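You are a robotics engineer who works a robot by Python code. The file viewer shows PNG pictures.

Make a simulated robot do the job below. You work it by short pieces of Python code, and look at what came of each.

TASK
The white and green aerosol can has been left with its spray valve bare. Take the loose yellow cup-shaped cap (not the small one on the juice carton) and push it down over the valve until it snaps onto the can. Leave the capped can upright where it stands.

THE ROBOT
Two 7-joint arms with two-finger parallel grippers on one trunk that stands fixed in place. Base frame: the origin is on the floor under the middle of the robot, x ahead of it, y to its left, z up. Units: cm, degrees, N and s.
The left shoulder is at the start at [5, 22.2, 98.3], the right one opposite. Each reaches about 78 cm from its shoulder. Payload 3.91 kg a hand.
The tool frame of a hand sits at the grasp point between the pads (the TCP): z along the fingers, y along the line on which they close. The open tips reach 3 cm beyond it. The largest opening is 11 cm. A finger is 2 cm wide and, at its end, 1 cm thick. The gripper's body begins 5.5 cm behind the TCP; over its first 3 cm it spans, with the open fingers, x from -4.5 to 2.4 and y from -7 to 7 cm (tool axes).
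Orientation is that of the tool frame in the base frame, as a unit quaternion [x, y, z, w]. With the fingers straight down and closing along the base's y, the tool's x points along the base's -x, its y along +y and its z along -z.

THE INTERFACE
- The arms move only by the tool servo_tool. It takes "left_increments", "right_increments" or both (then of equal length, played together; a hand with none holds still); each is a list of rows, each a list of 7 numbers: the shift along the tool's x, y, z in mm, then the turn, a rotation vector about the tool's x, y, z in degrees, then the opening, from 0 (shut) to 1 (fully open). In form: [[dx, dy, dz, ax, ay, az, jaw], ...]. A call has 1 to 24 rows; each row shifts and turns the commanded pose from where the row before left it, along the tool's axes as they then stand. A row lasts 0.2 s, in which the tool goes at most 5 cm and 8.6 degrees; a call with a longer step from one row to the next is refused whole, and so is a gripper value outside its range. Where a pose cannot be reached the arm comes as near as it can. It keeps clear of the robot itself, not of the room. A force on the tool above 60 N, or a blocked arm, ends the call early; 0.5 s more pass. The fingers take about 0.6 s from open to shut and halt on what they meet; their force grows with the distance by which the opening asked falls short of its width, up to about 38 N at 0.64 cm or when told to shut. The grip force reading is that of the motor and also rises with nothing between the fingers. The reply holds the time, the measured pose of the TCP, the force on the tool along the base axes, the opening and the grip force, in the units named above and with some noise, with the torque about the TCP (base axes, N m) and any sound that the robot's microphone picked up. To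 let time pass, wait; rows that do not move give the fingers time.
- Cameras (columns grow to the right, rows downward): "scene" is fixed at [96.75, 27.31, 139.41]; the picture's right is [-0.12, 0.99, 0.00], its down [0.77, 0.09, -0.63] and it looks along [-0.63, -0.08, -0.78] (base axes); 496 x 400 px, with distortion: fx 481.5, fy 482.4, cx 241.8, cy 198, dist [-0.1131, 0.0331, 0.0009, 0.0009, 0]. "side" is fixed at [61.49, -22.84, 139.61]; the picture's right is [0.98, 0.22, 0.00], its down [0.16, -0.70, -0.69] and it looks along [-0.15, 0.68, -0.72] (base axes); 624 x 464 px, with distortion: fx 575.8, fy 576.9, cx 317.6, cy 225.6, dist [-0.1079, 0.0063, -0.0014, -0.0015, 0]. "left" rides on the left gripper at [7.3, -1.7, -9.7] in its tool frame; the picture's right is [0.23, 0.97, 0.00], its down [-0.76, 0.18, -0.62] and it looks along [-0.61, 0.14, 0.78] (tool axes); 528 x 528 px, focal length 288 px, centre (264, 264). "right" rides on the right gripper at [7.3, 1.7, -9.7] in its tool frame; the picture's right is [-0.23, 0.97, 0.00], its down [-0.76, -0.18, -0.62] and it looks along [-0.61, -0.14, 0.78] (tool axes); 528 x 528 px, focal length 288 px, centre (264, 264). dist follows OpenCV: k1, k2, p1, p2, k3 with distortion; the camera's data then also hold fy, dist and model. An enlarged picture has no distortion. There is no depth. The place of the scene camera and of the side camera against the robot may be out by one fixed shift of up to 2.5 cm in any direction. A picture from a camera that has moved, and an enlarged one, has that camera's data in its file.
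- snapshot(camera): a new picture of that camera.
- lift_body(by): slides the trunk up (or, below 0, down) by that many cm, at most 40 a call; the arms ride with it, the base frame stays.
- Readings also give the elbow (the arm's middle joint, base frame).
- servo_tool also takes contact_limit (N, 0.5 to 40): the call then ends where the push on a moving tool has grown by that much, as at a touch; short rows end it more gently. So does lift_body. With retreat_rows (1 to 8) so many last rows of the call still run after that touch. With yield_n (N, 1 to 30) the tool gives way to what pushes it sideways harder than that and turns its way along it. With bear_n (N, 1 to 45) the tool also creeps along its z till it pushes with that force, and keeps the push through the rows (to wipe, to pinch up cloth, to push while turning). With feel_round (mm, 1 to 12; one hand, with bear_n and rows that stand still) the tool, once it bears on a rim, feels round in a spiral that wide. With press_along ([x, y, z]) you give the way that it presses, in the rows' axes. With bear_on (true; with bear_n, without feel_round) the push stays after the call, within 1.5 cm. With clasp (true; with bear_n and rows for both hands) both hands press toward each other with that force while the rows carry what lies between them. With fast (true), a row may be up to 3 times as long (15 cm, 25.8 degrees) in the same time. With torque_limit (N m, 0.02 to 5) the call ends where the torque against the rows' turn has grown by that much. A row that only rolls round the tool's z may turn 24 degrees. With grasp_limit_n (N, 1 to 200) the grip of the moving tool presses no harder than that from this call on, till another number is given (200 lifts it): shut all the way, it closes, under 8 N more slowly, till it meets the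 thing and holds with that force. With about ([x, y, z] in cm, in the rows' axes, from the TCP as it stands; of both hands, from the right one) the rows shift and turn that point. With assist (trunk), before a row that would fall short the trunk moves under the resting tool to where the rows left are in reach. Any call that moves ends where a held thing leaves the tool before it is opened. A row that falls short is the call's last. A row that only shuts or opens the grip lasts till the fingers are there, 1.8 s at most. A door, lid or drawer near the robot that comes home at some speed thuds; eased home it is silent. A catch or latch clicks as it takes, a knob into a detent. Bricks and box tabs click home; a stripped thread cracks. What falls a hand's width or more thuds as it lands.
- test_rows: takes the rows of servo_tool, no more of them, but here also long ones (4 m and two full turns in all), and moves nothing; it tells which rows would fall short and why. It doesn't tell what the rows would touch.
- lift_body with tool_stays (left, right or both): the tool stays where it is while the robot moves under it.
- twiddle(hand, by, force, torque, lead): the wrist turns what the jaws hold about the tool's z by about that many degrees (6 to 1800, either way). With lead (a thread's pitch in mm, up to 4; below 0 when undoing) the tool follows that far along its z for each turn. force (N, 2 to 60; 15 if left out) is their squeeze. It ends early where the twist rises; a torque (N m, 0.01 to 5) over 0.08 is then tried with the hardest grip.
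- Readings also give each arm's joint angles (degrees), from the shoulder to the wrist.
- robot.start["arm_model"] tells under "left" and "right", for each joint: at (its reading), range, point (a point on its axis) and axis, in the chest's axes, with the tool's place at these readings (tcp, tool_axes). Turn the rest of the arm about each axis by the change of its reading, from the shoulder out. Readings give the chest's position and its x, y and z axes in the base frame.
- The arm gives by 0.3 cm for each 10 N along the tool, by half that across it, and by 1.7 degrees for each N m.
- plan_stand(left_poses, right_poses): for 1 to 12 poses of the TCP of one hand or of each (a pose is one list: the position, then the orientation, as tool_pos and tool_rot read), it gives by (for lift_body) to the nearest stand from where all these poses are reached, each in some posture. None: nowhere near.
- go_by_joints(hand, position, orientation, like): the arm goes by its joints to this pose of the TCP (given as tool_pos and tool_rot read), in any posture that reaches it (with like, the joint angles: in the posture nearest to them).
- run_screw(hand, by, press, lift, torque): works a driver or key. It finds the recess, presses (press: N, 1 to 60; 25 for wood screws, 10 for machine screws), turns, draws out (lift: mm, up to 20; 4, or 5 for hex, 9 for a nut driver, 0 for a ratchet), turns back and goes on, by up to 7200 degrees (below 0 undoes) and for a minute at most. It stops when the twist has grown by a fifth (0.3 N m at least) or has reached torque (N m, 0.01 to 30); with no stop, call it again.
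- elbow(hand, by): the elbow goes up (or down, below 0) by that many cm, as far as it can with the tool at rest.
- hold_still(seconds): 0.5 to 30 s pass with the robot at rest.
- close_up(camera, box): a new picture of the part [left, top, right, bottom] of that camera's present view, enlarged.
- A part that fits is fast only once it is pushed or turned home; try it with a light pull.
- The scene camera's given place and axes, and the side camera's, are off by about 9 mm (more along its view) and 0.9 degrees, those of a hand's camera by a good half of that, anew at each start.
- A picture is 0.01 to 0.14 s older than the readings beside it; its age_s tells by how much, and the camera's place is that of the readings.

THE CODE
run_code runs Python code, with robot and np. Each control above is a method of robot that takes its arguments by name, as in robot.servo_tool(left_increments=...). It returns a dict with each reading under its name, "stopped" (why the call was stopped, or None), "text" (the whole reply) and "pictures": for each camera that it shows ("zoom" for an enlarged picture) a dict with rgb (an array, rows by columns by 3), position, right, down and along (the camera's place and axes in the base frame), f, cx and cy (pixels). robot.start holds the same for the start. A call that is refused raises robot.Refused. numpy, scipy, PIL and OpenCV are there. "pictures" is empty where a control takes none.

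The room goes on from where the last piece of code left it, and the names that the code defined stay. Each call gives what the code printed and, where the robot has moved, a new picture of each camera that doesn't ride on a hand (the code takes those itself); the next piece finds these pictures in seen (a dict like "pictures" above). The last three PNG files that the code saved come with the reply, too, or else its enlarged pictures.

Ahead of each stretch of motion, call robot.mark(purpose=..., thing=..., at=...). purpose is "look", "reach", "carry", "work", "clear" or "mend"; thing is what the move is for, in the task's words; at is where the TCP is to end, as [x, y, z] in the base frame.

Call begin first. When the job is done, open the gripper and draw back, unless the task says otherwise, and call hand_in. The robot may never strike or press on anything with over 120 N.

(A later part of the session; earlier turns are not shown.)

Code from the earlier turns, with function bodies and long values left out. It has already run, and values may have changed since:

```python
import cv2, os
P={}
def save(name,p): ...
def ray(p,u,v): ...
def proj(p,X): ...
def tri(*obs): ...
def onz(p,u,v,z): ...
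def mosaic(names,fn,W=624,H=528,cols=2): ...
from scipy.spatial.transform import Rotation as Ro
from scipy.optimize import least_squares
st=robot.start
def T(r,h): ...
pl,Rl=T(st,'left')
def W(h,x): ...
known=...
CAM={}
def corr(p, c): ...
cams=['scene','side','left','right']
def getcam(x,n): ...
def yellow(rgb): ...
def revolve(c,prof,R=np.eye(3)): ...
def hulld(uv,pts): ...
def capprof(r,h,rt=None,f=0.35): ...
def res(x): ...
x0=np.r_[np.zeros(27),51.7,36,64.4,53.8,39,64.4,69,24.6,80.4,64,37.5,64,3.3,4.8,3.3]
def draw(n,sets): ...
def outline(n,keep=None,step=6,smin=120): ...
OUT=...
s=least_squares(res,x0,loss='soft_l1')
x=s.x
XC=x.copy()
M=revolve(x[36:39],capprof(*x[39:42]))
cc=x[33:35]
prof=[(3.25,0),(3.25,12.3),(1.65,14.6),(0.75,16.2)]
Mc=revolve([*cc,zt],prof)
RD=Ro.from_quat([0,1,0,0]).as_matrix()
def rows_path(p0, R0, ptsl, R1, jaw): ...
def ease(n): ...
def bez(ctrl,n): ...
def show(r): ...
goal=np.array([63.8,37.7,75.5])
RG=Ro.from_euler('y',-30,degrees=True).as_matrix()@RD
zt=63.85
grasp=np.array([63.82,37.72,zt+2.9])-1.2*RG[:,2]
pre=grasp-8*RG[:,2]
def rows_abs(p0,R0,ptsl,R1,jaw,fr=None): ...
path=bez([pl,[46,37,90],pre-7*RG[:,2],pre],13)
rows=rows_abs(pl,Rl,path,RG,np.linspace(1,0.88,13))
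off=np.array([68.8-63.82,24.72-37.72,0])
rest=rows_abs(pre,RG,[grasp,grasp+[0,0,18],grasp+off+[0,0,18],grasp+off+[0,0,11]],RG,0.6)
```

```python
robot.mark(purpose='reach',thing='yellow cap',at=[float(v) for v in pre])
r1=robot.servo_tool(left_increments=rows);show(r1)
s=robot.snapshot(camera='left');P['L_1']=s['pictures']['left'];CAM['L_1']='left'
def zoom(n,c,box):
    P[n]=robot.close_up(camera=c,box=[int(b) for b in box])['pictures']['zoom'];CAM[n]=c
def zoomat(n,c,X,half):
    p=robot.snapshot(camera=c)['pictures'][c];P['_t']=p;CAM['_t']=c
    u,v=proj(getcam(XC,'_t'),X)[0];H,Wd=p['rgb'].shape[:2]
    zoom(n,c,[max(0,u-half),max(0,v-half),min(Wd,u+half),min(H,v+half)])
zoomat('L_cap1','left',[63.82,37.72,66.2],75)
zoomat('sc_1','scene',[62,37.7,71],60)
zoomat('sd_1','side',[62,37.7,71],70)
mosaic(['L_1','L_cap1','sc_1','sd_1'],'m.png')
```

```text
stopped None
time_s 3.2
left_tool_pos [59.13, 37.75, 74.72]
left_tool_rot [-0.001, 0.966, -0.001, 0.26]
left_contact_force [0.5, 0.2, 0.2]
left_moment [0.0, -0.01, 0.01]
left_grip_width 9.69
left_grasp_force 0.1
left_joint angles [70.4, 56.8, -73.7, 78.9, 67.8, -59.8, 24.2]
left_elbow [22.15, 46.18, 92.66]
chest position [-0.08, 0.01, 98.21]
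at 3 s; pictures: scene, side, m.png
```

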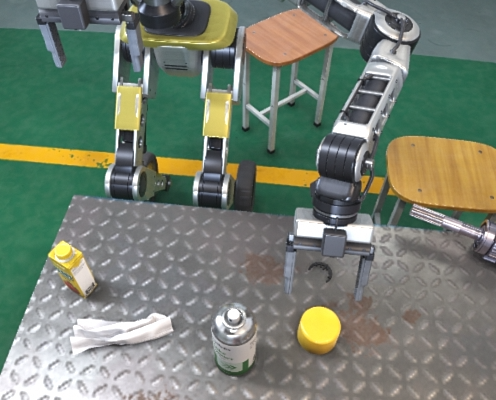

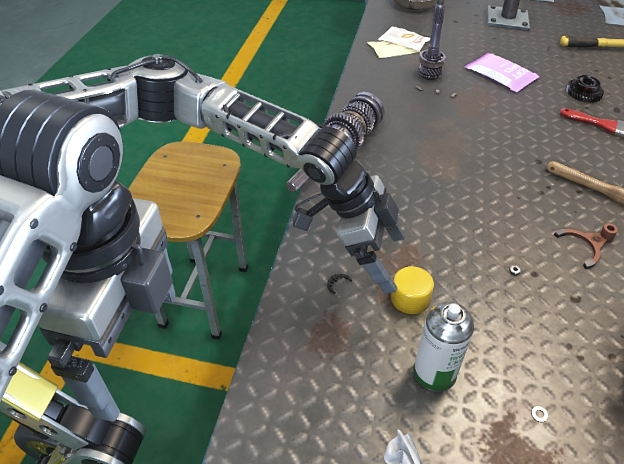

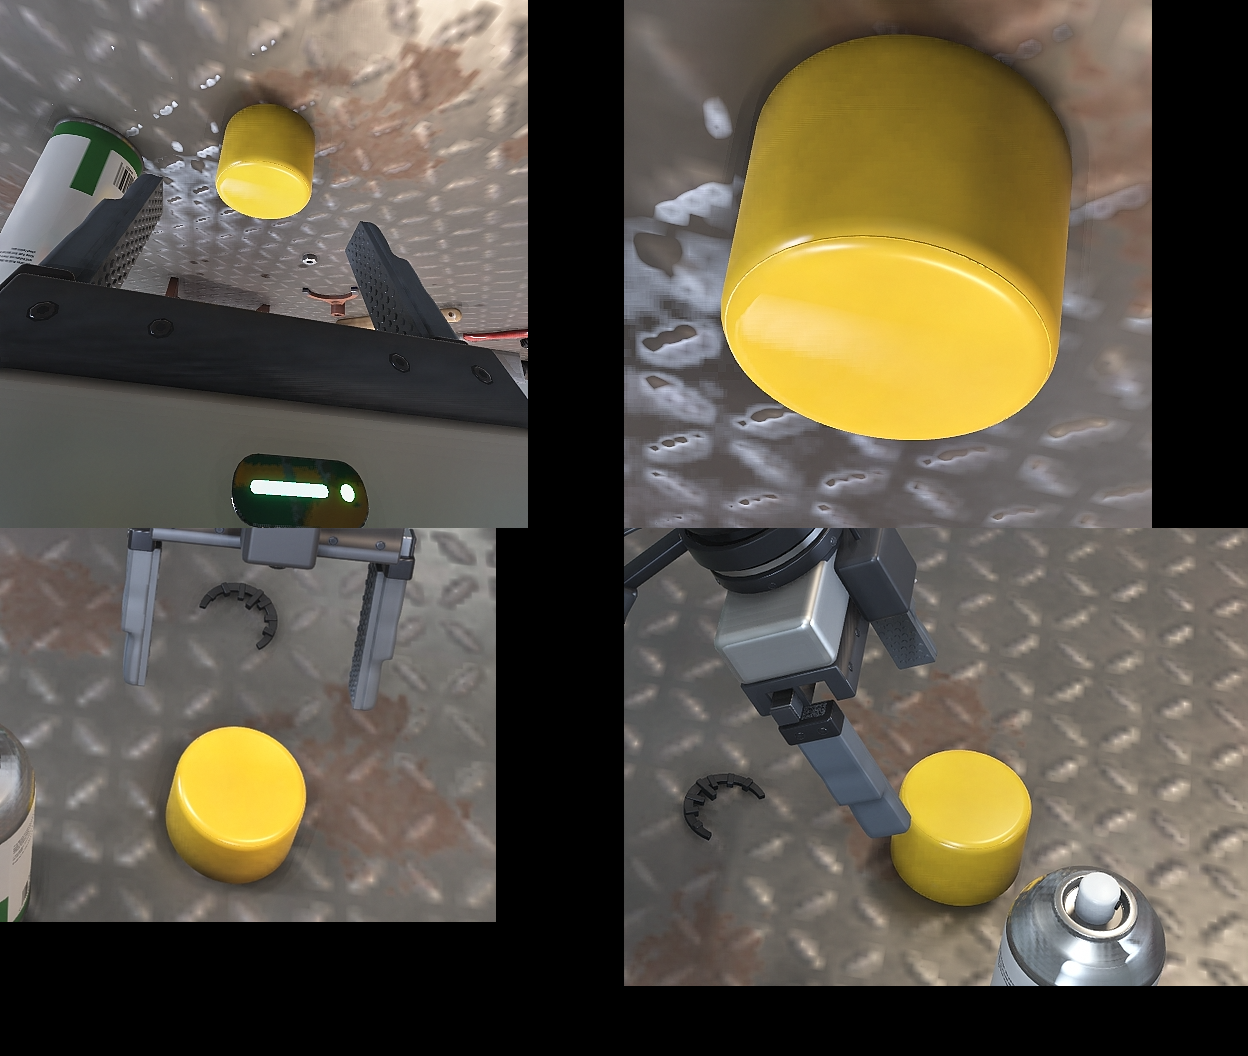

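```python
p1,R1=T(r1,'left');w=9.69/2
def Wt(r,x):
    p,R=T(r,'left');return p+R@np.array(x)
OUT['L_cap1']=outline('L_cap1',smin=150,step=8)
known+= [('sc_1',Wt(r1,[-1,-w-.5,3]),(133,685-528)),('sc_1',Wt(r1,[-1,w+.5,3]),(362,709-528)),
  ('sd_1',Wt(r1,[0,-w-1,3]),(891-624,835-528)),('sd_1',Wt(r1,[0,w,3]),(917-624,665-528))]
# fingertip corners in the hand camera
for n,r,ww,uvs in (('h_left0',st,5.51,[(149,175),(356,254)]),('L_1',r1,w,[(163,177),(345,250)])):
    print(n,proj(getcam(XC,n),[Wt(r,[1,-ww,3]),Wt(r,[-1,-ww,3]),Wt(r,[1,ww,3]),Wt(r,[-1,ww,3])]))
for n,X,uv in known: print(n,proj(getcam(XC,n),X).round(0),uv)
s=least_squares(res,XC,loss='soft_l1');x=s.x
print(s.cost,x[:3]);print(x[3:27].reshape(4,6));print(x[27:36].reshape(3,3),x[36:])
M=revolve(x[36:39],capprof(*x[39:42]))
Mc=revolve([*x[33:35],x[38]],prof)
zoom('L_f1','left',[110,150,200,240]);zoom('L_f2','left',[320,200,410,290])
tips=np.array([Wt(r1,[a,b,3]) for a in (-1,1) for b in (-w-1,-w,w,w+1)])
mosaic([draw('L_cap1',[(OUT['L_cap1'],(255,0,0)),(proj(getcam(x,'L_cap1'),M),(0,0,255))]),draw('L_1',[(proj(getcam(x,'L_1'),Mc),(255,0,0))]),
 draw('L_f1',[(proj(getcam(x,'L_f1'),tips),(255,0,0))]),draw('L_f2',[(proj(getcam(x,'L_f2'),tips),(255,0,0))]),
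 draw('sc_1',[(proj(getcam(x,'sc_1'),tips),(255,0,0))]),draw('sd_1',[(proj(getcam(x,'sd_1'),tips),(255,0,0))])],'m.png')
```

```text
h_left0 [[148.94 184.45]
 [149.5  221.01]
 [367.18 230.73]
 [351.34 260.33]]
L_1 [[167.38 182.45]
 [166.52 218.72]
 [357.61 222.6 ]
 [342.58 252.79]]
sc_hand [[ 83. 337.]] (82, 337)
sc_hand [[346. 356.]] (346, 357)
sc_handR [[148. 265.]] (147, 265)
sc_handR [[417. 285.]] (418, 284)
sd_hand [[299. 413.]] (296, 413)
sd_hand [[401. 220.]] (401, 220)
sd_handR [[372. 345.]] (373, 344)
sc_1 [[141. 160.]] (133, 157)
sc_1 [[368. 184.]] (362, 181)
sd_1 [[270. 303.]] (267, 307)
sd_1 [[295. 135.]] (293, 137)
14.862882053241908 [-0.76  1.57 -0.31]
[[ 0.18  0.23 -0.5  -0.63  0.29  0.12]
 [-0.39  0.03 -0.08  0.44  0.64  0.03]
 [-0.02  0.07 -0.15 -0.02  0.36 -0.09]
 [-0.09 -0.11 -0.2   0.07  0.05 -0.32]]
[[51.63 36.19 63.95]
 [53.82 39.4  63.9 ]
 [68.89 24.91 79.91]] [63.93 37.96 63.74  3.25  4.55  3.21]
at 3 s; pictures: m.png
```

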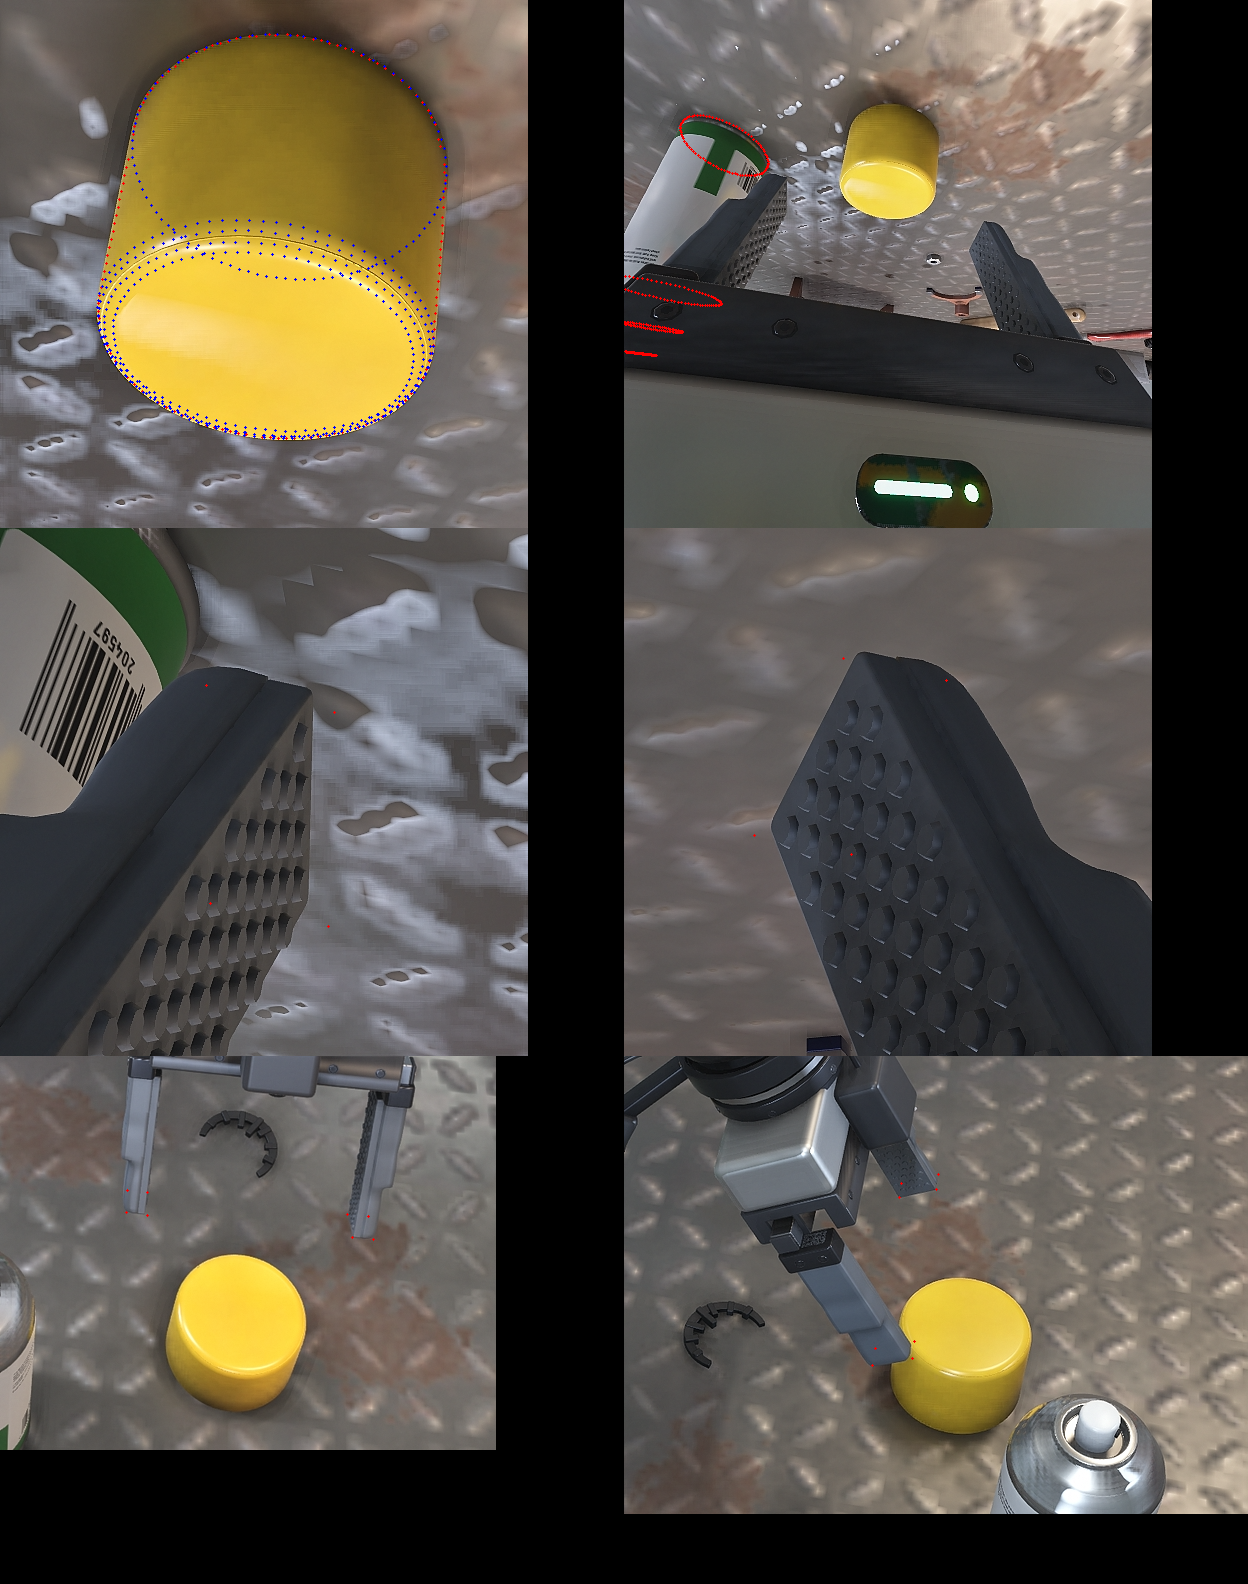

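```python
XC=x.copy()
capc=XC[36:39].copy();zt=capc[2]
grasp=capc+[0,0,2.9]-1.2*RG[:,2]
# commanded pose is 'pre'; the measured one differs by 1 mm
path=bez([pre,pre+[1.5,0.24,-2.3],grasp+[0.05,0,0]],6)
rows=rows_abs(pre,RG,path,RG,np.linspace(0.86,0.74,6))
robot.mark(purpose='reach',thing='yellow cap',at=[float(v) for v in grasp])
r2=robot.servo_tool(left_increments=rows+[[0,0,0,0,0,0,0.0]],grasp_limit_n=30);show(r2)
cmd=path[-1].copy()
s=robot.snapshot(camera='left');P['L_2']=s['pictures']['left'];CAM['L_2']='left'
zoomat('sc_2','scene',[63.9,38,67],45)
zoomat('sd_2','side',[63.9,38,67],50)
mosaic(['L_2','sc_2','sd_2'],'m.png')
```

```text
stopped None
time_s 5.4
left_tool_pos [63.34, 38.09, 67.6]
left_tool_rot [-0.001, 0.965, -0.001, 0.26]
left_contact_force [-0.9, 0.2, -0.4]
left_moment [-0.01, -0.02, -0.01]
left_grip_width 6.52
left_grasp_force 28.3
left_joint angles [67.1, 45.1, -76.0, 57.8, 70.1, -50.0, 15.3]
left_elbow [25.79, 41.88, 89.61]
chest position [0.05, 0.06, 98.1]
at 5 s; pictures: scene, side, m.png
```

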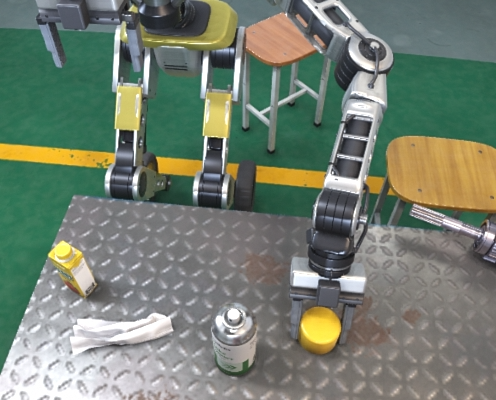

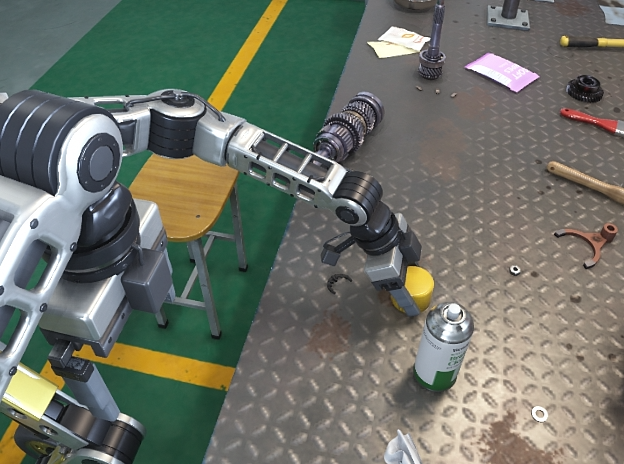

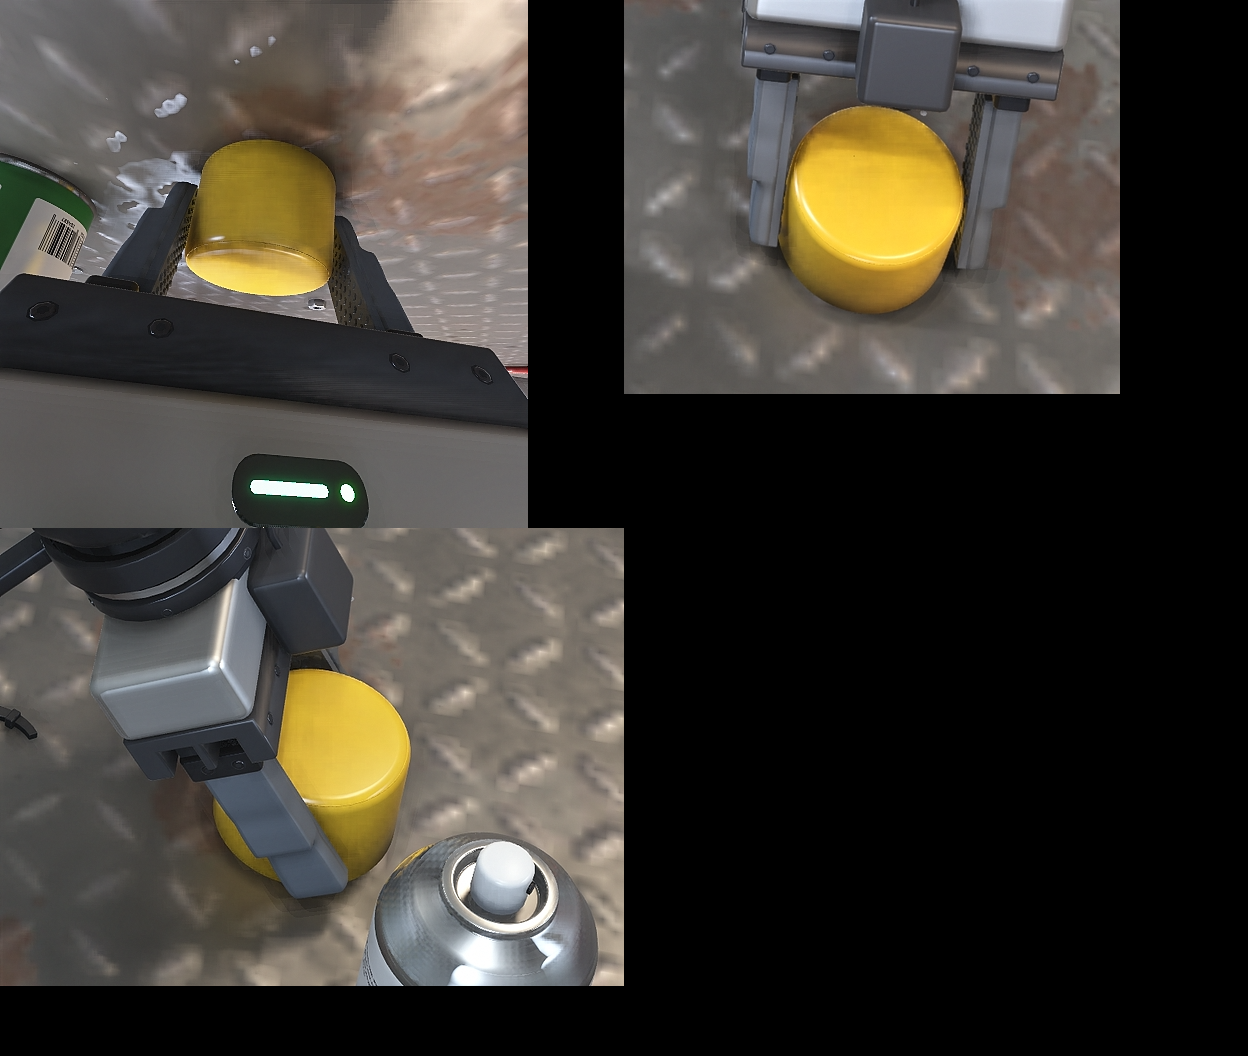

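```python
zoom('L_cap2','left',[165,120,365,320])
zoomat('sc_top','scene',[68.89,24.91,77],33)
zoomat('sd_top','side',[68.89,24.91,77],39)
zoom('L_can2','left',[0,140,140,280])
Mc=revolve([*XC[33:35],zt],[(3.27,0),(3.27,12.5),(1.65,14.7),(0.75,16.15)])
def big(n,k=2): return cv2.resize(P[n]['rgb'],None,fx=k,fy=k,interpolation=cv2.INTER_CUBIC)
mosaic(['sc_top','sd_top',draw('sc_top',[(proj(getcam(XC,'sc_top'),Mc),(255,0,0))]),draw('sd_top',[(proj(getcam(XC,'sd_top'),Mc),(255,0,0))]),draw('L_can2',[(proj(getcam(XC,'L_can2'),Mc),(255,0,0))]),
 draw('L_cap2',[(proj(getcam(XC,'L_cap2'),revolve(capc,capprof(*XC[39:42]))),(255,0,0))])],'m.png')
```

```text
at 5 s; pictures: m.png
```

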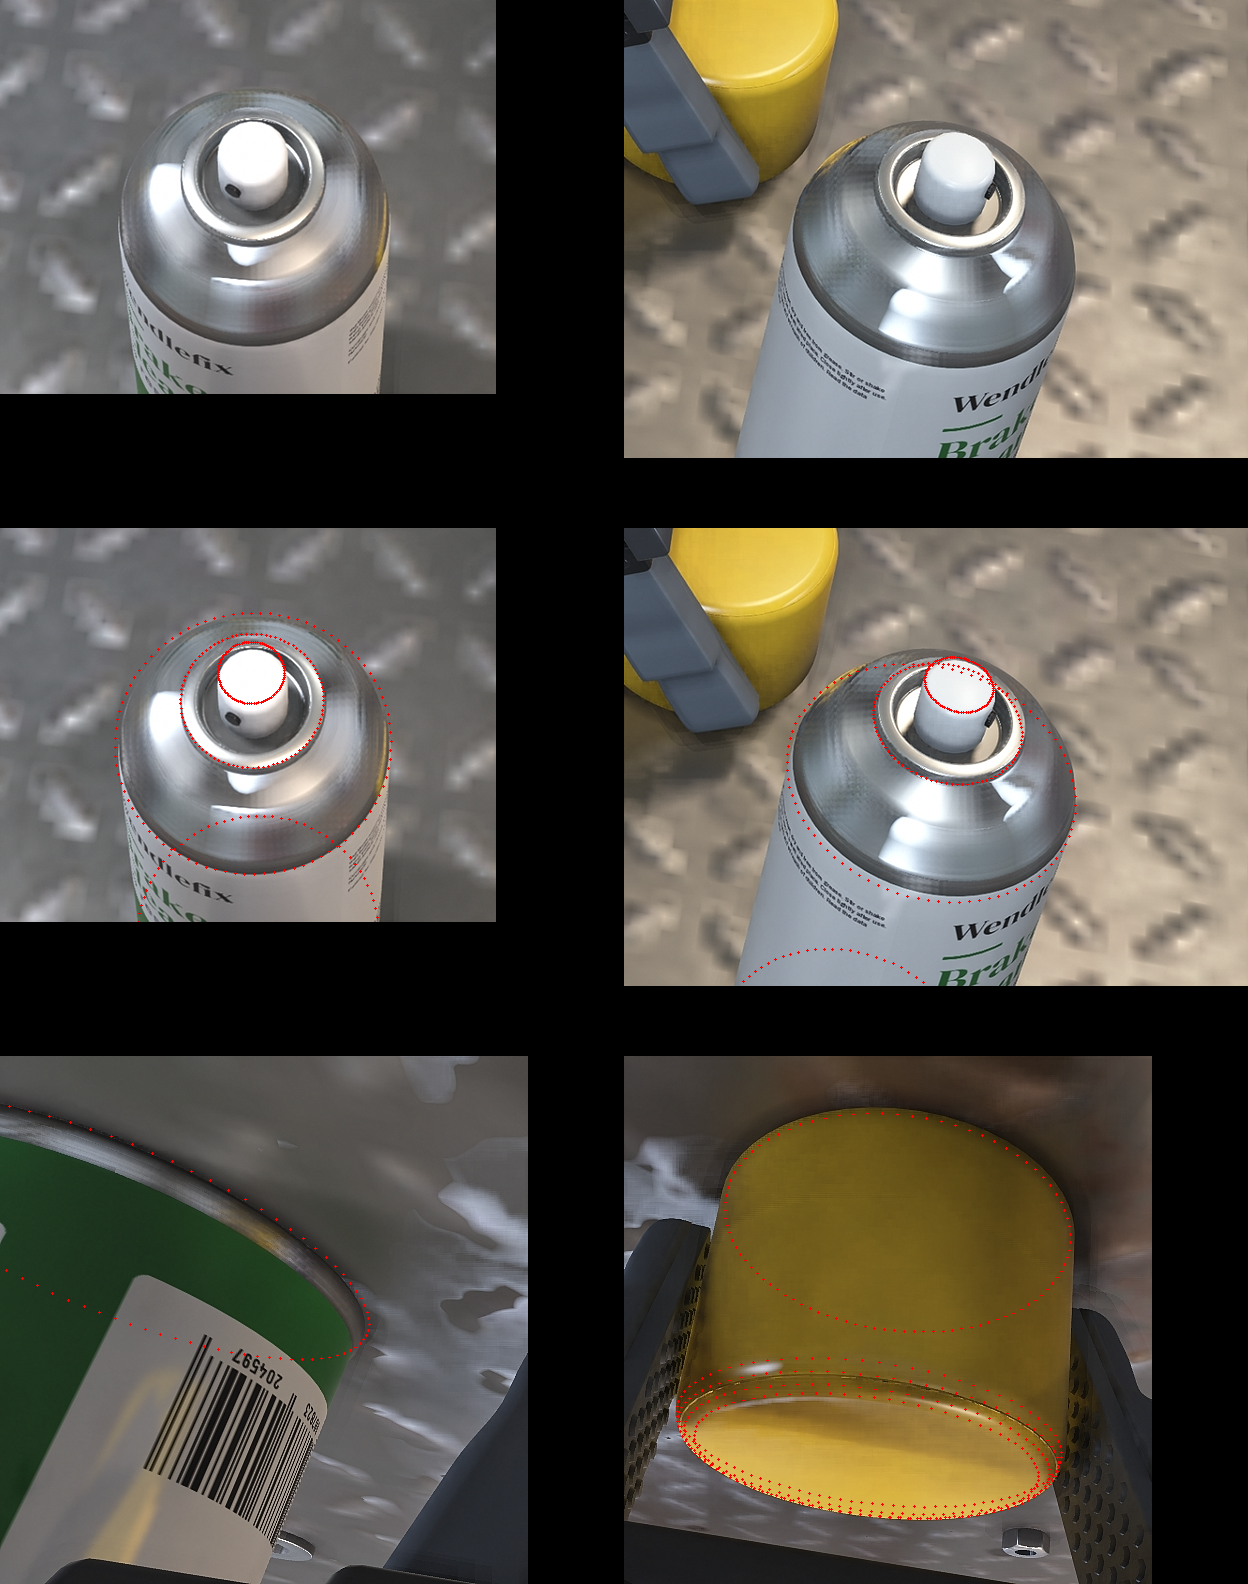

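```python
canxy=XC[33:35].copy()
hover=np.array([68.33,24.93,82.7])
path=bez([cmd,cmd+[0,0,12],[63.6,37.5,91],[67.5,27,90],[68.33,24.93,88.5],hover],16)
offc=np.array([0.58,-0.05,-3.85])
for q in path:
    c=q+offc;print(q.round(1),'axis gap %.1f  rim z %.1f'%(np.linalg.norm(c[:2]-canxy),c[2]))
rows=rows_abs(cmd,RG,path,RG,0.0)
print(robot.test_rows(left_increments=rows)['text'])
```

```text
[63.4 38.  68. ] axis gap 13.9  rim z 64.2
[63.4 38.  68.9] axis gap 13.9  rim z 65.1
[63.4 37.9 70.5] axis gap 13.9  rim z 66.6
[63.4 37.9 72.5] axis gap 13.8  rim z 68.7
[63.5 37.7 75.1] axis gap 13.7  rim z 71.2
[63.6 37.4 77.9] axis gap 13.3  rim z 74.0
[63.9 36.7 80.9] axis gap 12.5  rim z 77.1
[64.3 35.4 83.9] axis gap 11.2  rim z 80.0
[65.1 33.5 86.4] axis gap 9.2  rim z 82.5
[66.  31.  87.9] axis gap 6.5  rim z 84.1
[67.  28.4 88.2] axis gap 3.7  rim z 84.4
[67.8 26.3 87.2] axis gap 1.4  rim z 83.3
[68.2 25.3 85.5] axis gap 0.3  rim z 81.6
[68.3 25.  84. ] axis gap 0.0  rim z 80.1
[68.3 24.9 83. ] axis gap 0.0  rim z 79.2
[68.3 24.9 82.7] axis gap 0.0  rim z 78.9
every row is in reach
at 5 s; pictures: scene, side
```

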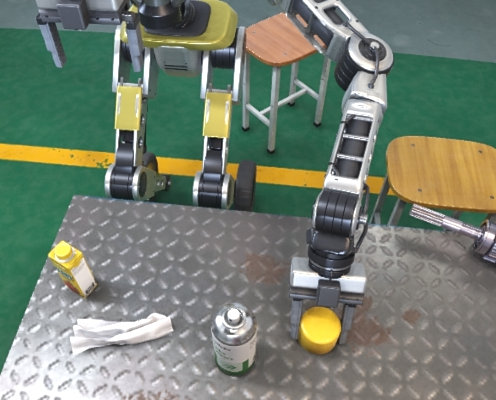

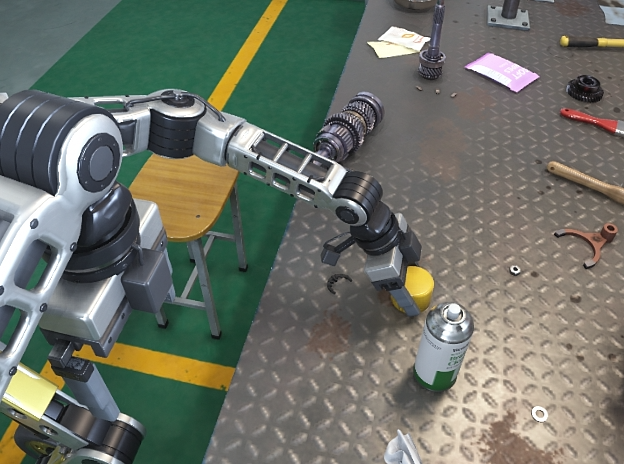

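```python
robot.mark(purpose='carry',thing='yellow cap',at=[float(v) for v in hover])
r3=robot.servo_tool(left_increments=rows);show(r3);cmd=hover.copy()
s=robot.snapshot(camera='left');P['L_3']=s['pictures']['left'];CAM['L_3']='left'
zoom('L_c3','left',[150,60,390,300])
zoomat('sc_3','scene',[68.89,24.91,78.5],36)
zoomat('sd_3','side',[68.89,24.91,78.5],46)
mosaic(['L_3','L_c3','sc_3','sd_3'],'m.png')
```

```text
stopped None
time_s 9.2
left_tool_pos [68.2, 24.97, 82.58]
left_tool_rot [-0.001, 0.965, -0.001, 0.26]
left_contact_force [-0.5, 0.6, -0.6]
left_moment [-0.02, -0.03, -0.01]
left_grip_width 6.51
left_grasp_force 28.5
left_joint angles [83.1, 29.1, -74.1, 55.0, 65.0, -69.2, 26.0]
left_elbow [31.86, 34.97, 96.23]
chest position [-0.09, 0.02, 98.79]
at 9 s; pictures: scene, side, m.png
```

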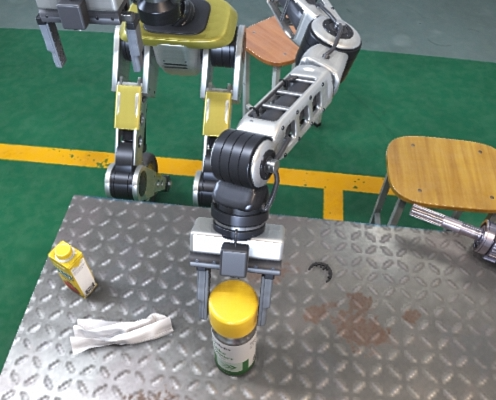

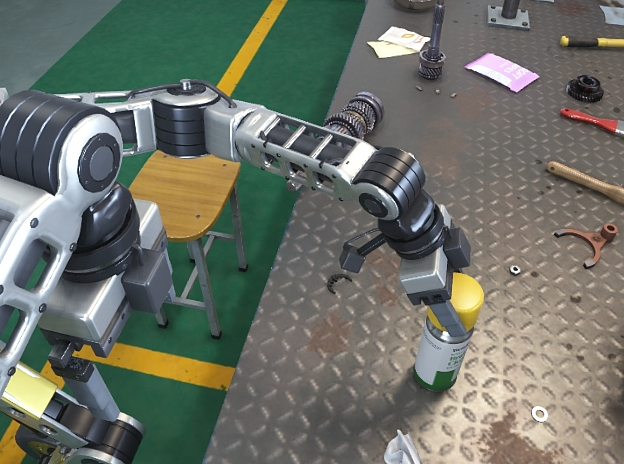

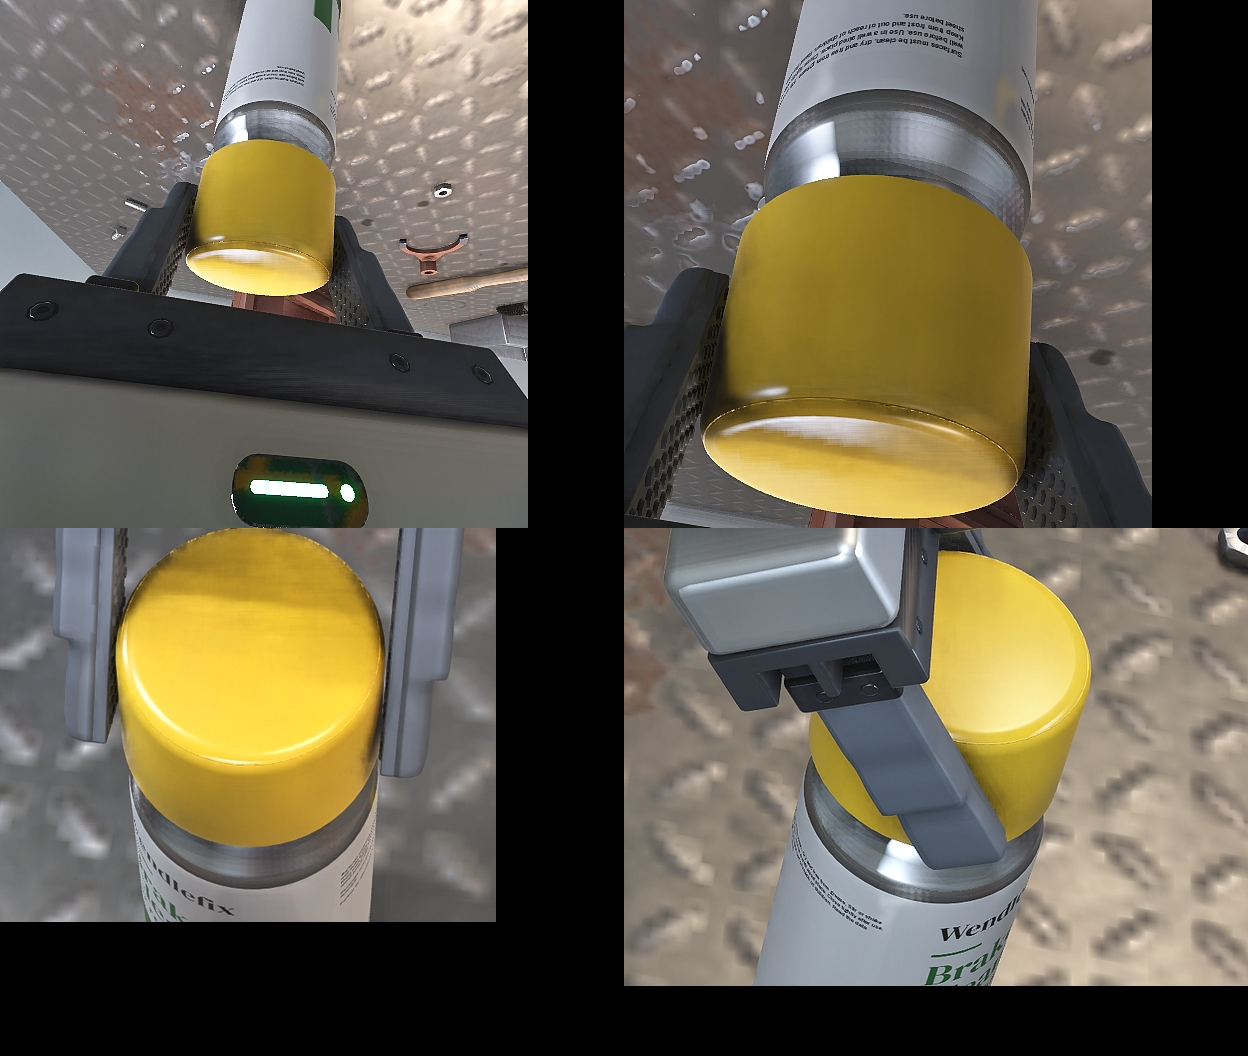

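```python
from scipy.ndimage import map_coordinates, gaussian_filter
def edges(n,poly,chan,sign,W=12,step=6,thr=2.0):
    # poly: rough polyline; search along the left normal for an edge of given sign
    im=gaussian_filter(chan(P[n]['rgb'].astype(float)),0.8)
    poly=np.array(poly,float);L=np.r_[0,np.cumsum(np.linalg.norm(np.diff(poly,axis=0),axis=1))]
    out=[]
    for s_ in np.arange(1,L[-1]-1,step):
        f=lambda s:np.array([np.interp(s,L,poly[:,0]),np.interp(s,L,poly[:,1])])
        p=f(s_);t=f(s_+1)-f(s_-1);t/=np.linalg.norm(t);nn=np.array([t[1],-t[0]])
        ds=np.arange(-W,W+.01,.25)
        v=np.mean([map_coordinates(im,[(p+k*t)[1]+ds*nn[1],(p+k*t)[0]+ds*nn[0]],order=1,mode='nearest') for k in(-1.5,0,1.5)],0)
        g=np.gradient(v,ds);g=np.abs(g) if sign==0 else g*sign
        i=g.argmax()
        if g[i]>thr and 2<i<len(ds)-3: out.append(p+ds[i]*nn)
    return np.array(out)
gray=lambda a:a.mean(2)
yel=lambda a:255*((a[...,0]+a[...,1])/2-a[...,2])/((a[...,0]+a[...,1])/2+15)
def o(l,du,dv): return [(u-du,v-dv) for u,v in l]
LAB={'L_c3':edges('L_c3',o([(772,142),(790,118),(830,96),(880,89),(930,95),(980,118),(1015,150),(1029,172)],624,0),gray,1,W=7),
 'sc_3':edges('sc_3',o([(136,812),(155,845),(195,876),(250,888),(300,880),(345,852),(368,820)],0,528),gray,-1,W=7),
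 'sd_3':edges('sd_3',o([(806,815),(825,850),(865,882),(920,901),(970,901),(1010,885),(1032,862)],624,528),gray,-1,W=7),
 'sc_top':edges('sc_top',[(124,265),(145,302),(190,335),(250,346),(305,338),(355,305),(382,268)],gray,-1,W=7),
 'sd_top':edges('sd_top',o([(789,252),(805,295),(850,340),(920,365),(985,362),(1035,342),(1062,318)],624,0),gray,-1,W=7)}
SIL={'L_c3':np.r_[edges('L_c3',o([(801,5),(772,130)],624,0),gray,0,W=5),edges('L_c3',o([(1040,5),(1033,150)],624,0),gray,0,W=5)],
 'sc_3':np.r_[edges('sc_3',o([(131,810),(139,918)],0,528),gray,0,W=5),edges('sc_3',o([(377,810),(371,918)],0,528),gray,0,W=5)],
 'sd_3':np.r_[edges('sd_3',o([(799,805),(757,980)],624,528),gray,0,W=5),edges('sd_3',o([(1038,865),(995,980)],624,528),gray,0,W=5)]}
CAPE={'L_c3':np.r_[edges('L_c3',o([(731,262),(745,228),(775,198),(820,180),(870,175),(920,182),(970,202),(1010,235),(1030,272),(1030,335)],624,0),yel,-1,W=7),
       edges('L_c3',o([(1018,485),(995,504),(950,516),(890,517),(820,508),(760,490),(720,467),(702,440)],624,0),yel,-1,W=7)],
 'sc_3':np.r_[edges('sc_3',o([(376,775),(350,810),(310,836),(250,847),(195,835),(155,808),(130,770)],0,528),yel,-1,W=7),
       edges('sc_3',o([(125,605),(150,567),(185,542),(210,532)],0,528),yel,-1,W=7),edges('sc_3',o([(285,532),(325,548),(358,578),(378,612)],0,528),yel,-1,W=7)],
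 'sd_3':np.r_[edges('sd_3',o([(945,552),(1000,562),(1050,592),(1080,628),(1091,670),(1082,715),(1052,800),(1035,824),(1008,842)],624,528),yel,-1,W=7),
       edges('sd_3',o([(905,843),(865,825),(830,793),(812,757),(811,725)],624,528),yel,-1,W=7)]}
ims=[]
for n in LAB:
    ims.append(draw(n,[(LAB[n],(255,0,0)),(SIL.get(n,[]),(0,255,0)),(CAPE.get(n,[]),(0,0,255))]))
mosaic(ims,'m.png')
```

```text
at 9 s; pictures: m.png
```

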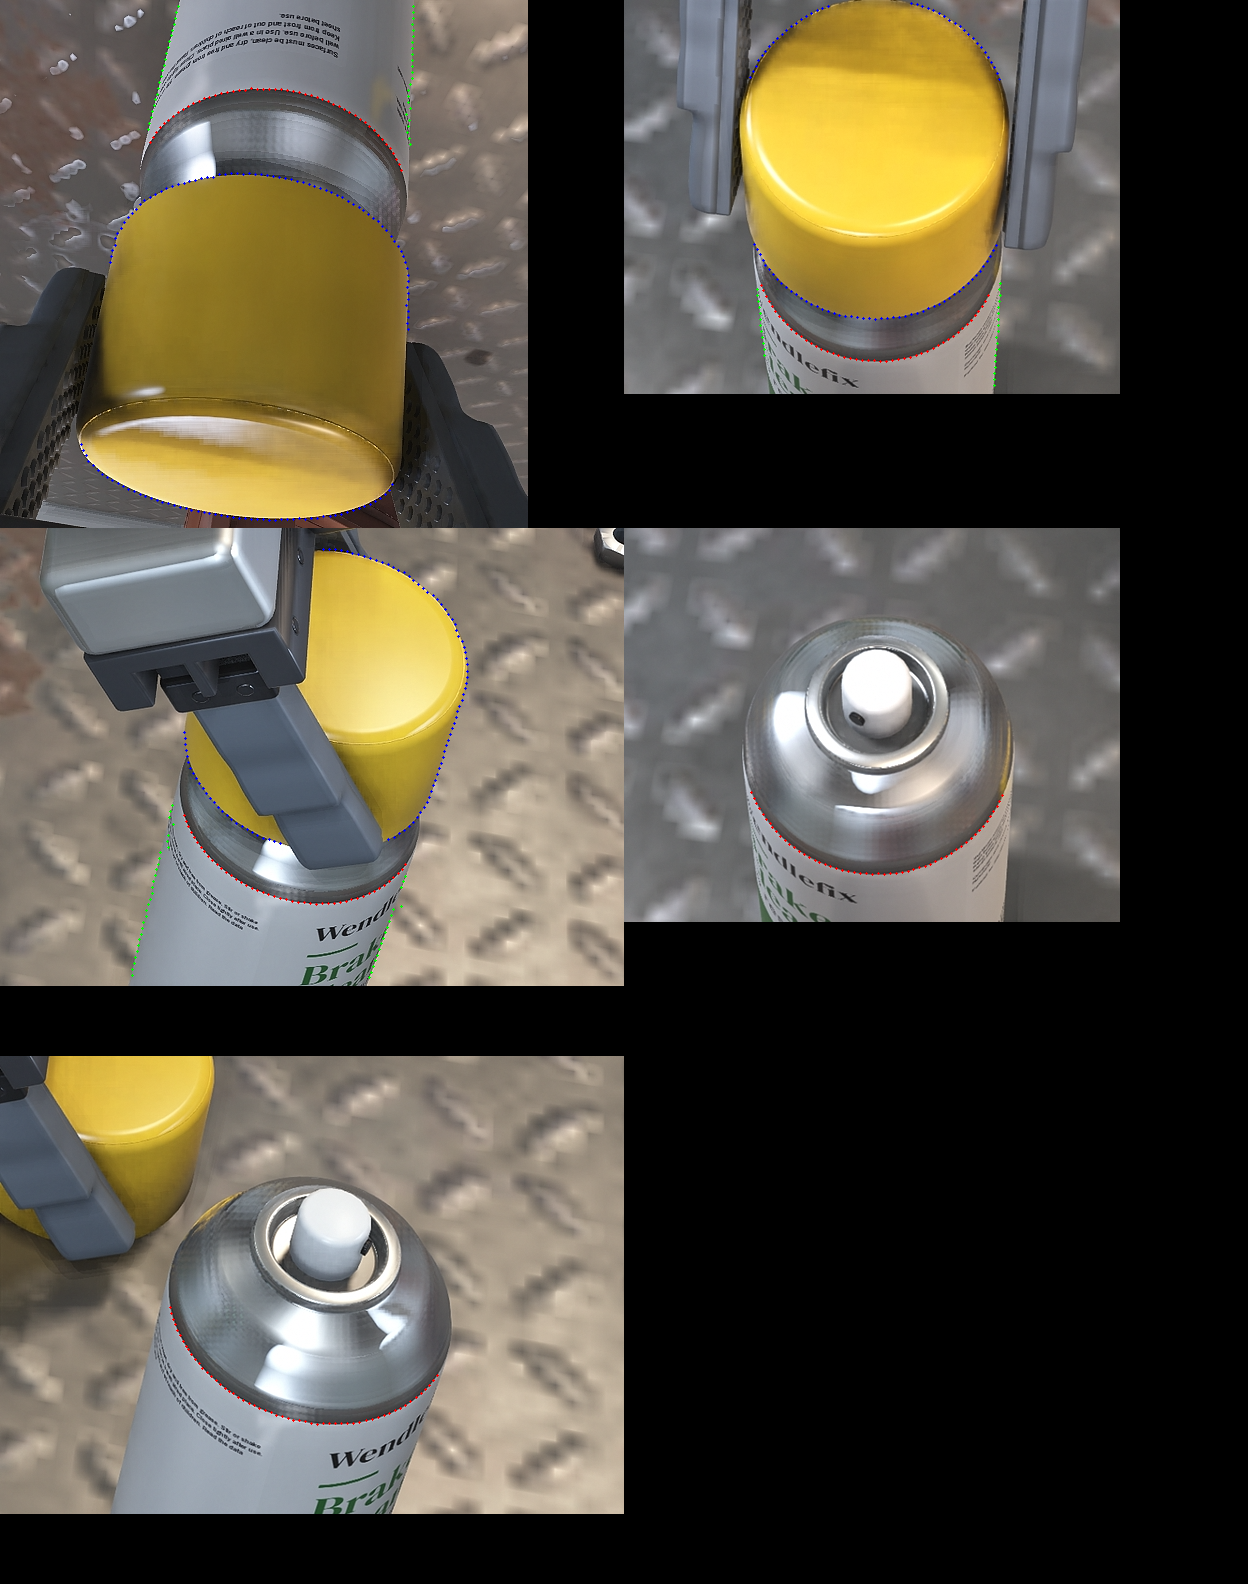

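```python
th=np.linspace(0,2*np.pi,180,endpoint=False)
def relfit(LAB,SIL,CAPE,cap0,fix_tilt=False,verbose=True):
    def rs(y):
        cx,cy,zl,rc=y[:4];c=y[4:7];tl=y[7:9]*(0 if fix_tilt else 1);rr,hh,rt,ff=y[9:13]
        r=[y[7:9]/3,[(rr-3.26)/.03,(hh-4.55)/.1,(rt-3.22)/.05,(ff-.35)/.1]]
        def cam(n):
            i=cams.index(CAM[n]);return corr(getcam(XC,n),np.r_[y[13+3*i:16+3*i],0,0,0])
        r.append(y[13:22]/0.15)
        ring=revolve([cx,cy,zl],[(rc,0)]);cyl=revolve([cx,cy,zl],[(rc,0),(rc,-12)])
        M=revolve(c,capprof(rr,hh,rt,ff),Ro.from_rotvec(np.radians([*tl,0])).as_matrix())
        for n in LAB:r.append(hulld(proj(cam(n),ring),LAB[n])/1.5)
        for n in SIL:r.append(hulld(proj(cam(n),cyl),SIL[n])/3)
        for n in CAPE:r.append(hulld(proj(cam(n),M),CAPE[n])/1.5)
        return np.concatenate(r)
    y0=np.r_[canxy,76.3,3.2,cap0,0,0,3.26,4.55,3.22,.35,np.zeros(9)]
    s=least_squares(rs,y0,loss='soft_l1');y=s.x
    sd=np.sqrt(np.diag(np.linalg.inv(s.jac.T@s.jac)))
    print('cost',round(s.cost,1),'can',y[:4],'cap',y[4:7],'tilt',y[7:9],'+-',sd[7:9],'shape',y[9:13]);print(' cams',y[13:],'\n offset cap-can',y[4:7]-y[:3])
    return y
np.set_printoptions(precision=3)
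y=relfit(LAB,SIL,CAPE,[68.8,24.9,78.8])
y=relfit(LAB,SIL,CAPE,[68.8,24.9,78.8],True)
```

```text
cost 35.6 can [68.924 24.904 76.432  3.202] cap [68.77  24.866 78.869] tilt [-0.063 -0.031] +- [0.193 0.288] shape [3.267 4.615 3.19  0.491]
 cams [-0.033 -0.154 -0.134  0.031  0.017  0.137 -0.021 -0.068  0.018] 
 offset cap-can [-0.154 -0.037  2.437]
cost 35.7 can [68.925 24.904 76.432  3.202] cap [68.771 24.869 78.868] tilt [-0.  0.] +- [3. 3.] shape [3.267 4.617 3.189 0.49 ]
 cams [-0.033 -0.151 -0.13   0.031  0.016  0.133 -0.02  -0.067  0.018] 
 offset cap-can [-0.154 -0.036  2.437]
at 9 s; pictures: none, as the robot has not moved
```

```python
tgt=cmd+[0.16,0.04,0]
path=[cmd+[0.08,0.02,-0.4],tgt+[0,0,-0.8],tgt+[0,0,-1.2]]+[tgt+[0,0,-z] for z in (1.45,1.65,1.8,1.95,2.1,2.25,2.4,2.55)]
rows=rows_abs(cmd,RG,path,RG,0.0)
robot.mark(purpose='carry',thing='yellow cap',at=[68.4,25.0,80.5])
r4=robot.servo_tool(left_increments=rows,contact_limit=4);print(r4['text'])
def pics(k):
    zoom('L_c%s'%k,'left',[150,60,390,300])
    zoomat('sc_%s'%k,'scene',[68.89,24.91,78.0],38)
    zoomat('sd_%s'%k,'side',[68.89,24.91,78.0],46)
    mosaic(['L_c%s'%k,'sc_%s'%k,'sd_%s'%k],'m.png')
pics(4)
```

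```text
time_s: 12.0
left_tool_pos: [68.35, 25.03, 80.61]
left_tool_rot: [-0.001, 0.965, -0.001, 0.26]
left_contact_force: [0.3, -0.4, 1.6]
left_moment: [0.03, -0.04, -0.03]
left_grip_width: 6.51
left_grasp_force: 27.9
left_joint angles: [81.0, 28.6, -74.1, 53.9, 64.1, -67.0, 25.8]
left_elbow: [31.78, 34.77, 95.26]
right_tool_pos: [40.17, 1.37, 99.71]
right_tool_rot: [0.0, 1.0, 0.0, -0.001]
right_contact_force: [-0.6, 0.0, -0.1]
right_moment: [0.03, 0.0, 0.0]
right_grip_width: 11.02
right_grasp_force: 0.1
right_joint angles: [103.4, 7.0, -68.3, 81.9, -79.0, 114.5, -100.2]
right_elbow: [33.82, -23.84, 106.44]
left joints allow a turn about the tool's z of: [200.0, -150.0]
trunk travel left (down, up): [-23.1, 25.2]
chest position: [-0.09, 0.02, 98.79]
chest axes: [[1.0, 0.0, 0.0001], [0.0, 1.0, 0.0], [-0.0001, 0.0, 1.0]]
stopped in row 11 (left hand): the force on the tool changed by as much as was asked; the commanded pose now lies on the row's line, as far along as the tool got
at 12 s; pictures: scene, side, m.png
```

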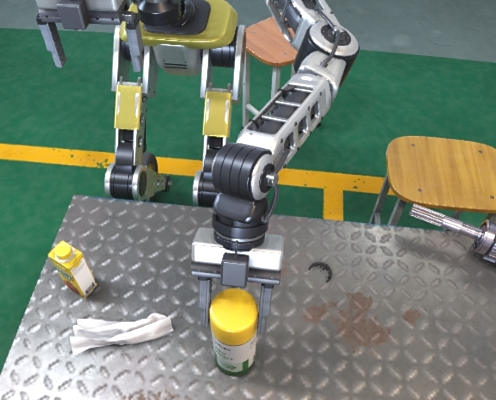

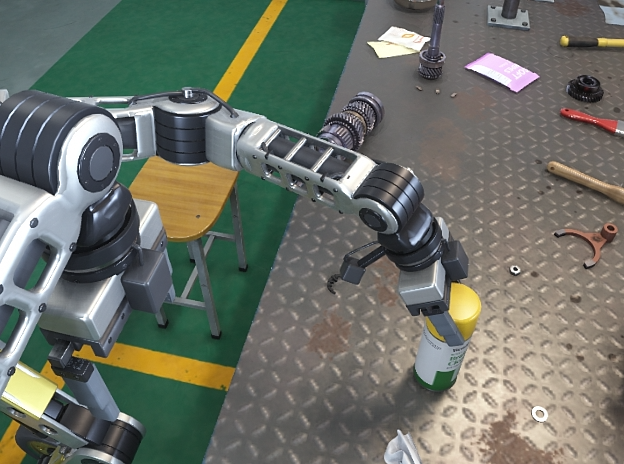

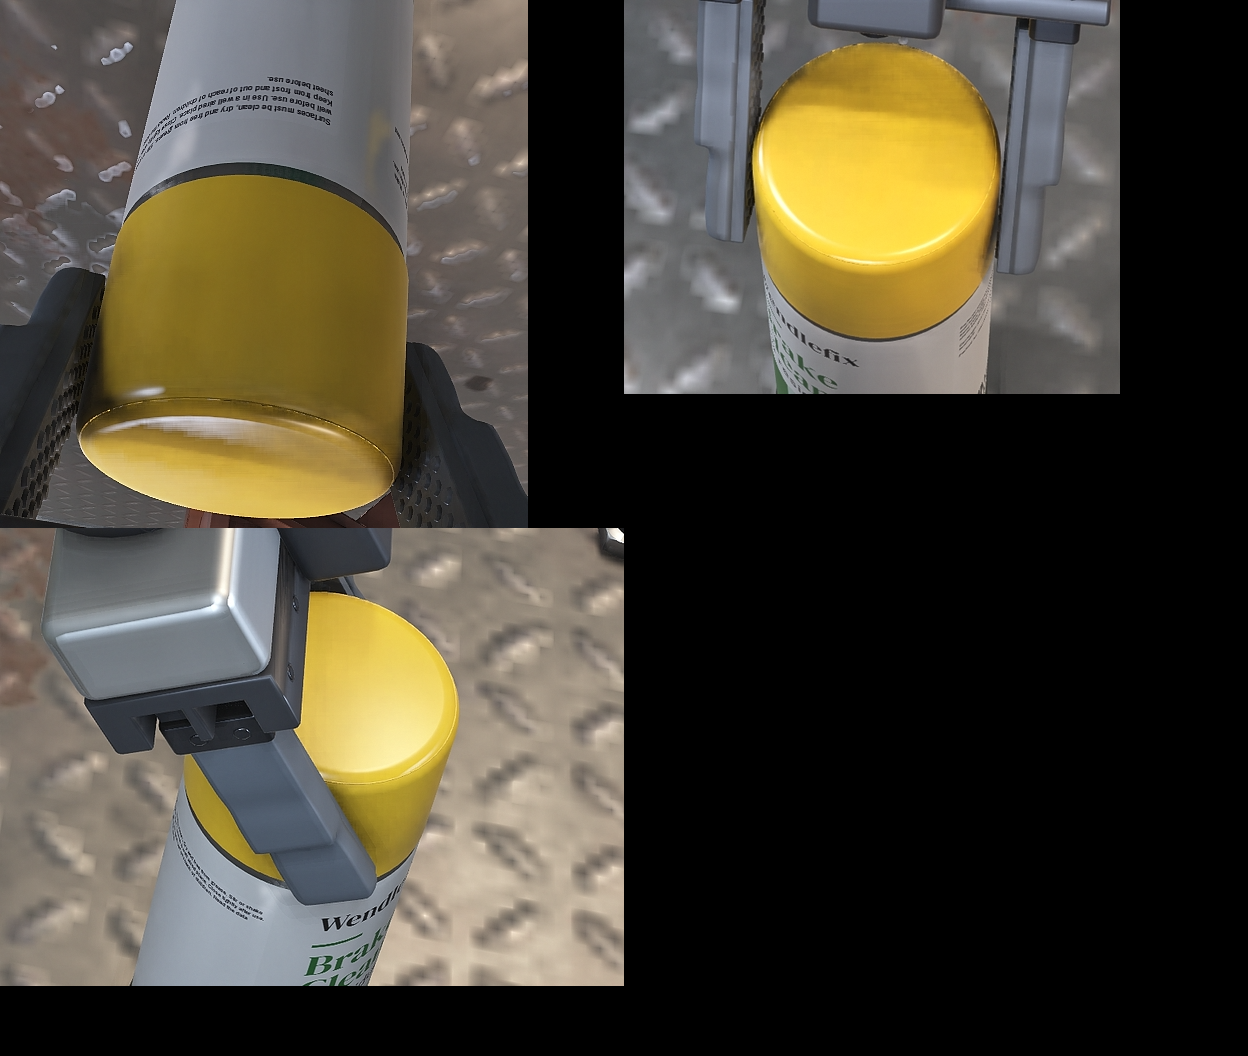

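```python
def vert(dz,dx=0,dy=0,jaw=0.0):
    d=RG.T@np.array([dx,dy,dz])*10;return [*map(float,d),0,0,0,jaw]
robot.mark(purpose='work',thing='yellow cap',at=[68.35,25.0,80.2])
r5=robot.servo_tool(left_increments=[vert(-0.12,0.012)]*8+[vert(0)]*2,contact_limit=32);print(r5['text'])
pics(5)
```

```text
time_s: 14.1
left_tool_pos: [68.37, 25.01, 80.59]
left_tool_rot: [-0.001, 0.965, 0.002, 0.261]
left_contact_force: [-3.1, 1.1, 14.7]
left_mean force: [-3.52, 1.56, 14.88]
left_moment: [0.14, 0.28, 0.03]
left_grip_width: 6.51
left_grasp_force: 28.7
left_joint angles: [80.8, 28.3, -73.9, 53.4, 63.8, -66.9, 25.6]
left_elbow: [31.95, 34.83, 94.98]
right_tool_pos: [40.26, 1.21, 99.74]
right_tool_rot: [0.0, 1.0, 0.0, 0.0]
right_contact_force: [0.8, -0.2, 0.2]
right_mean force: [-0.15, 0.17, -0.18]
right_moment: [0.04, 0.04, -0.03]
right_grip_width: 11.02
right_grasp_force: 0.0
right_joint angles: [103.4, 7.0, -68.3, 81.9, -79.1, 114.5, -100.2]
right_elbow: [33.82, -23.84, 106.44]
left joints allow a turn about the tool's z of: [200.0, -150.0]
trunk travel left (down, up): [-23.1, 25.2]
chest position: [-0.1, -0.07, 98.98]
chest axes: [[1.0, 0.0, 0.0019], [0.0, 1.0, 0.0005], [-0.0019, -0.0005, 1.0]]
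at 14 s; pictures: scene, side, m.png
```

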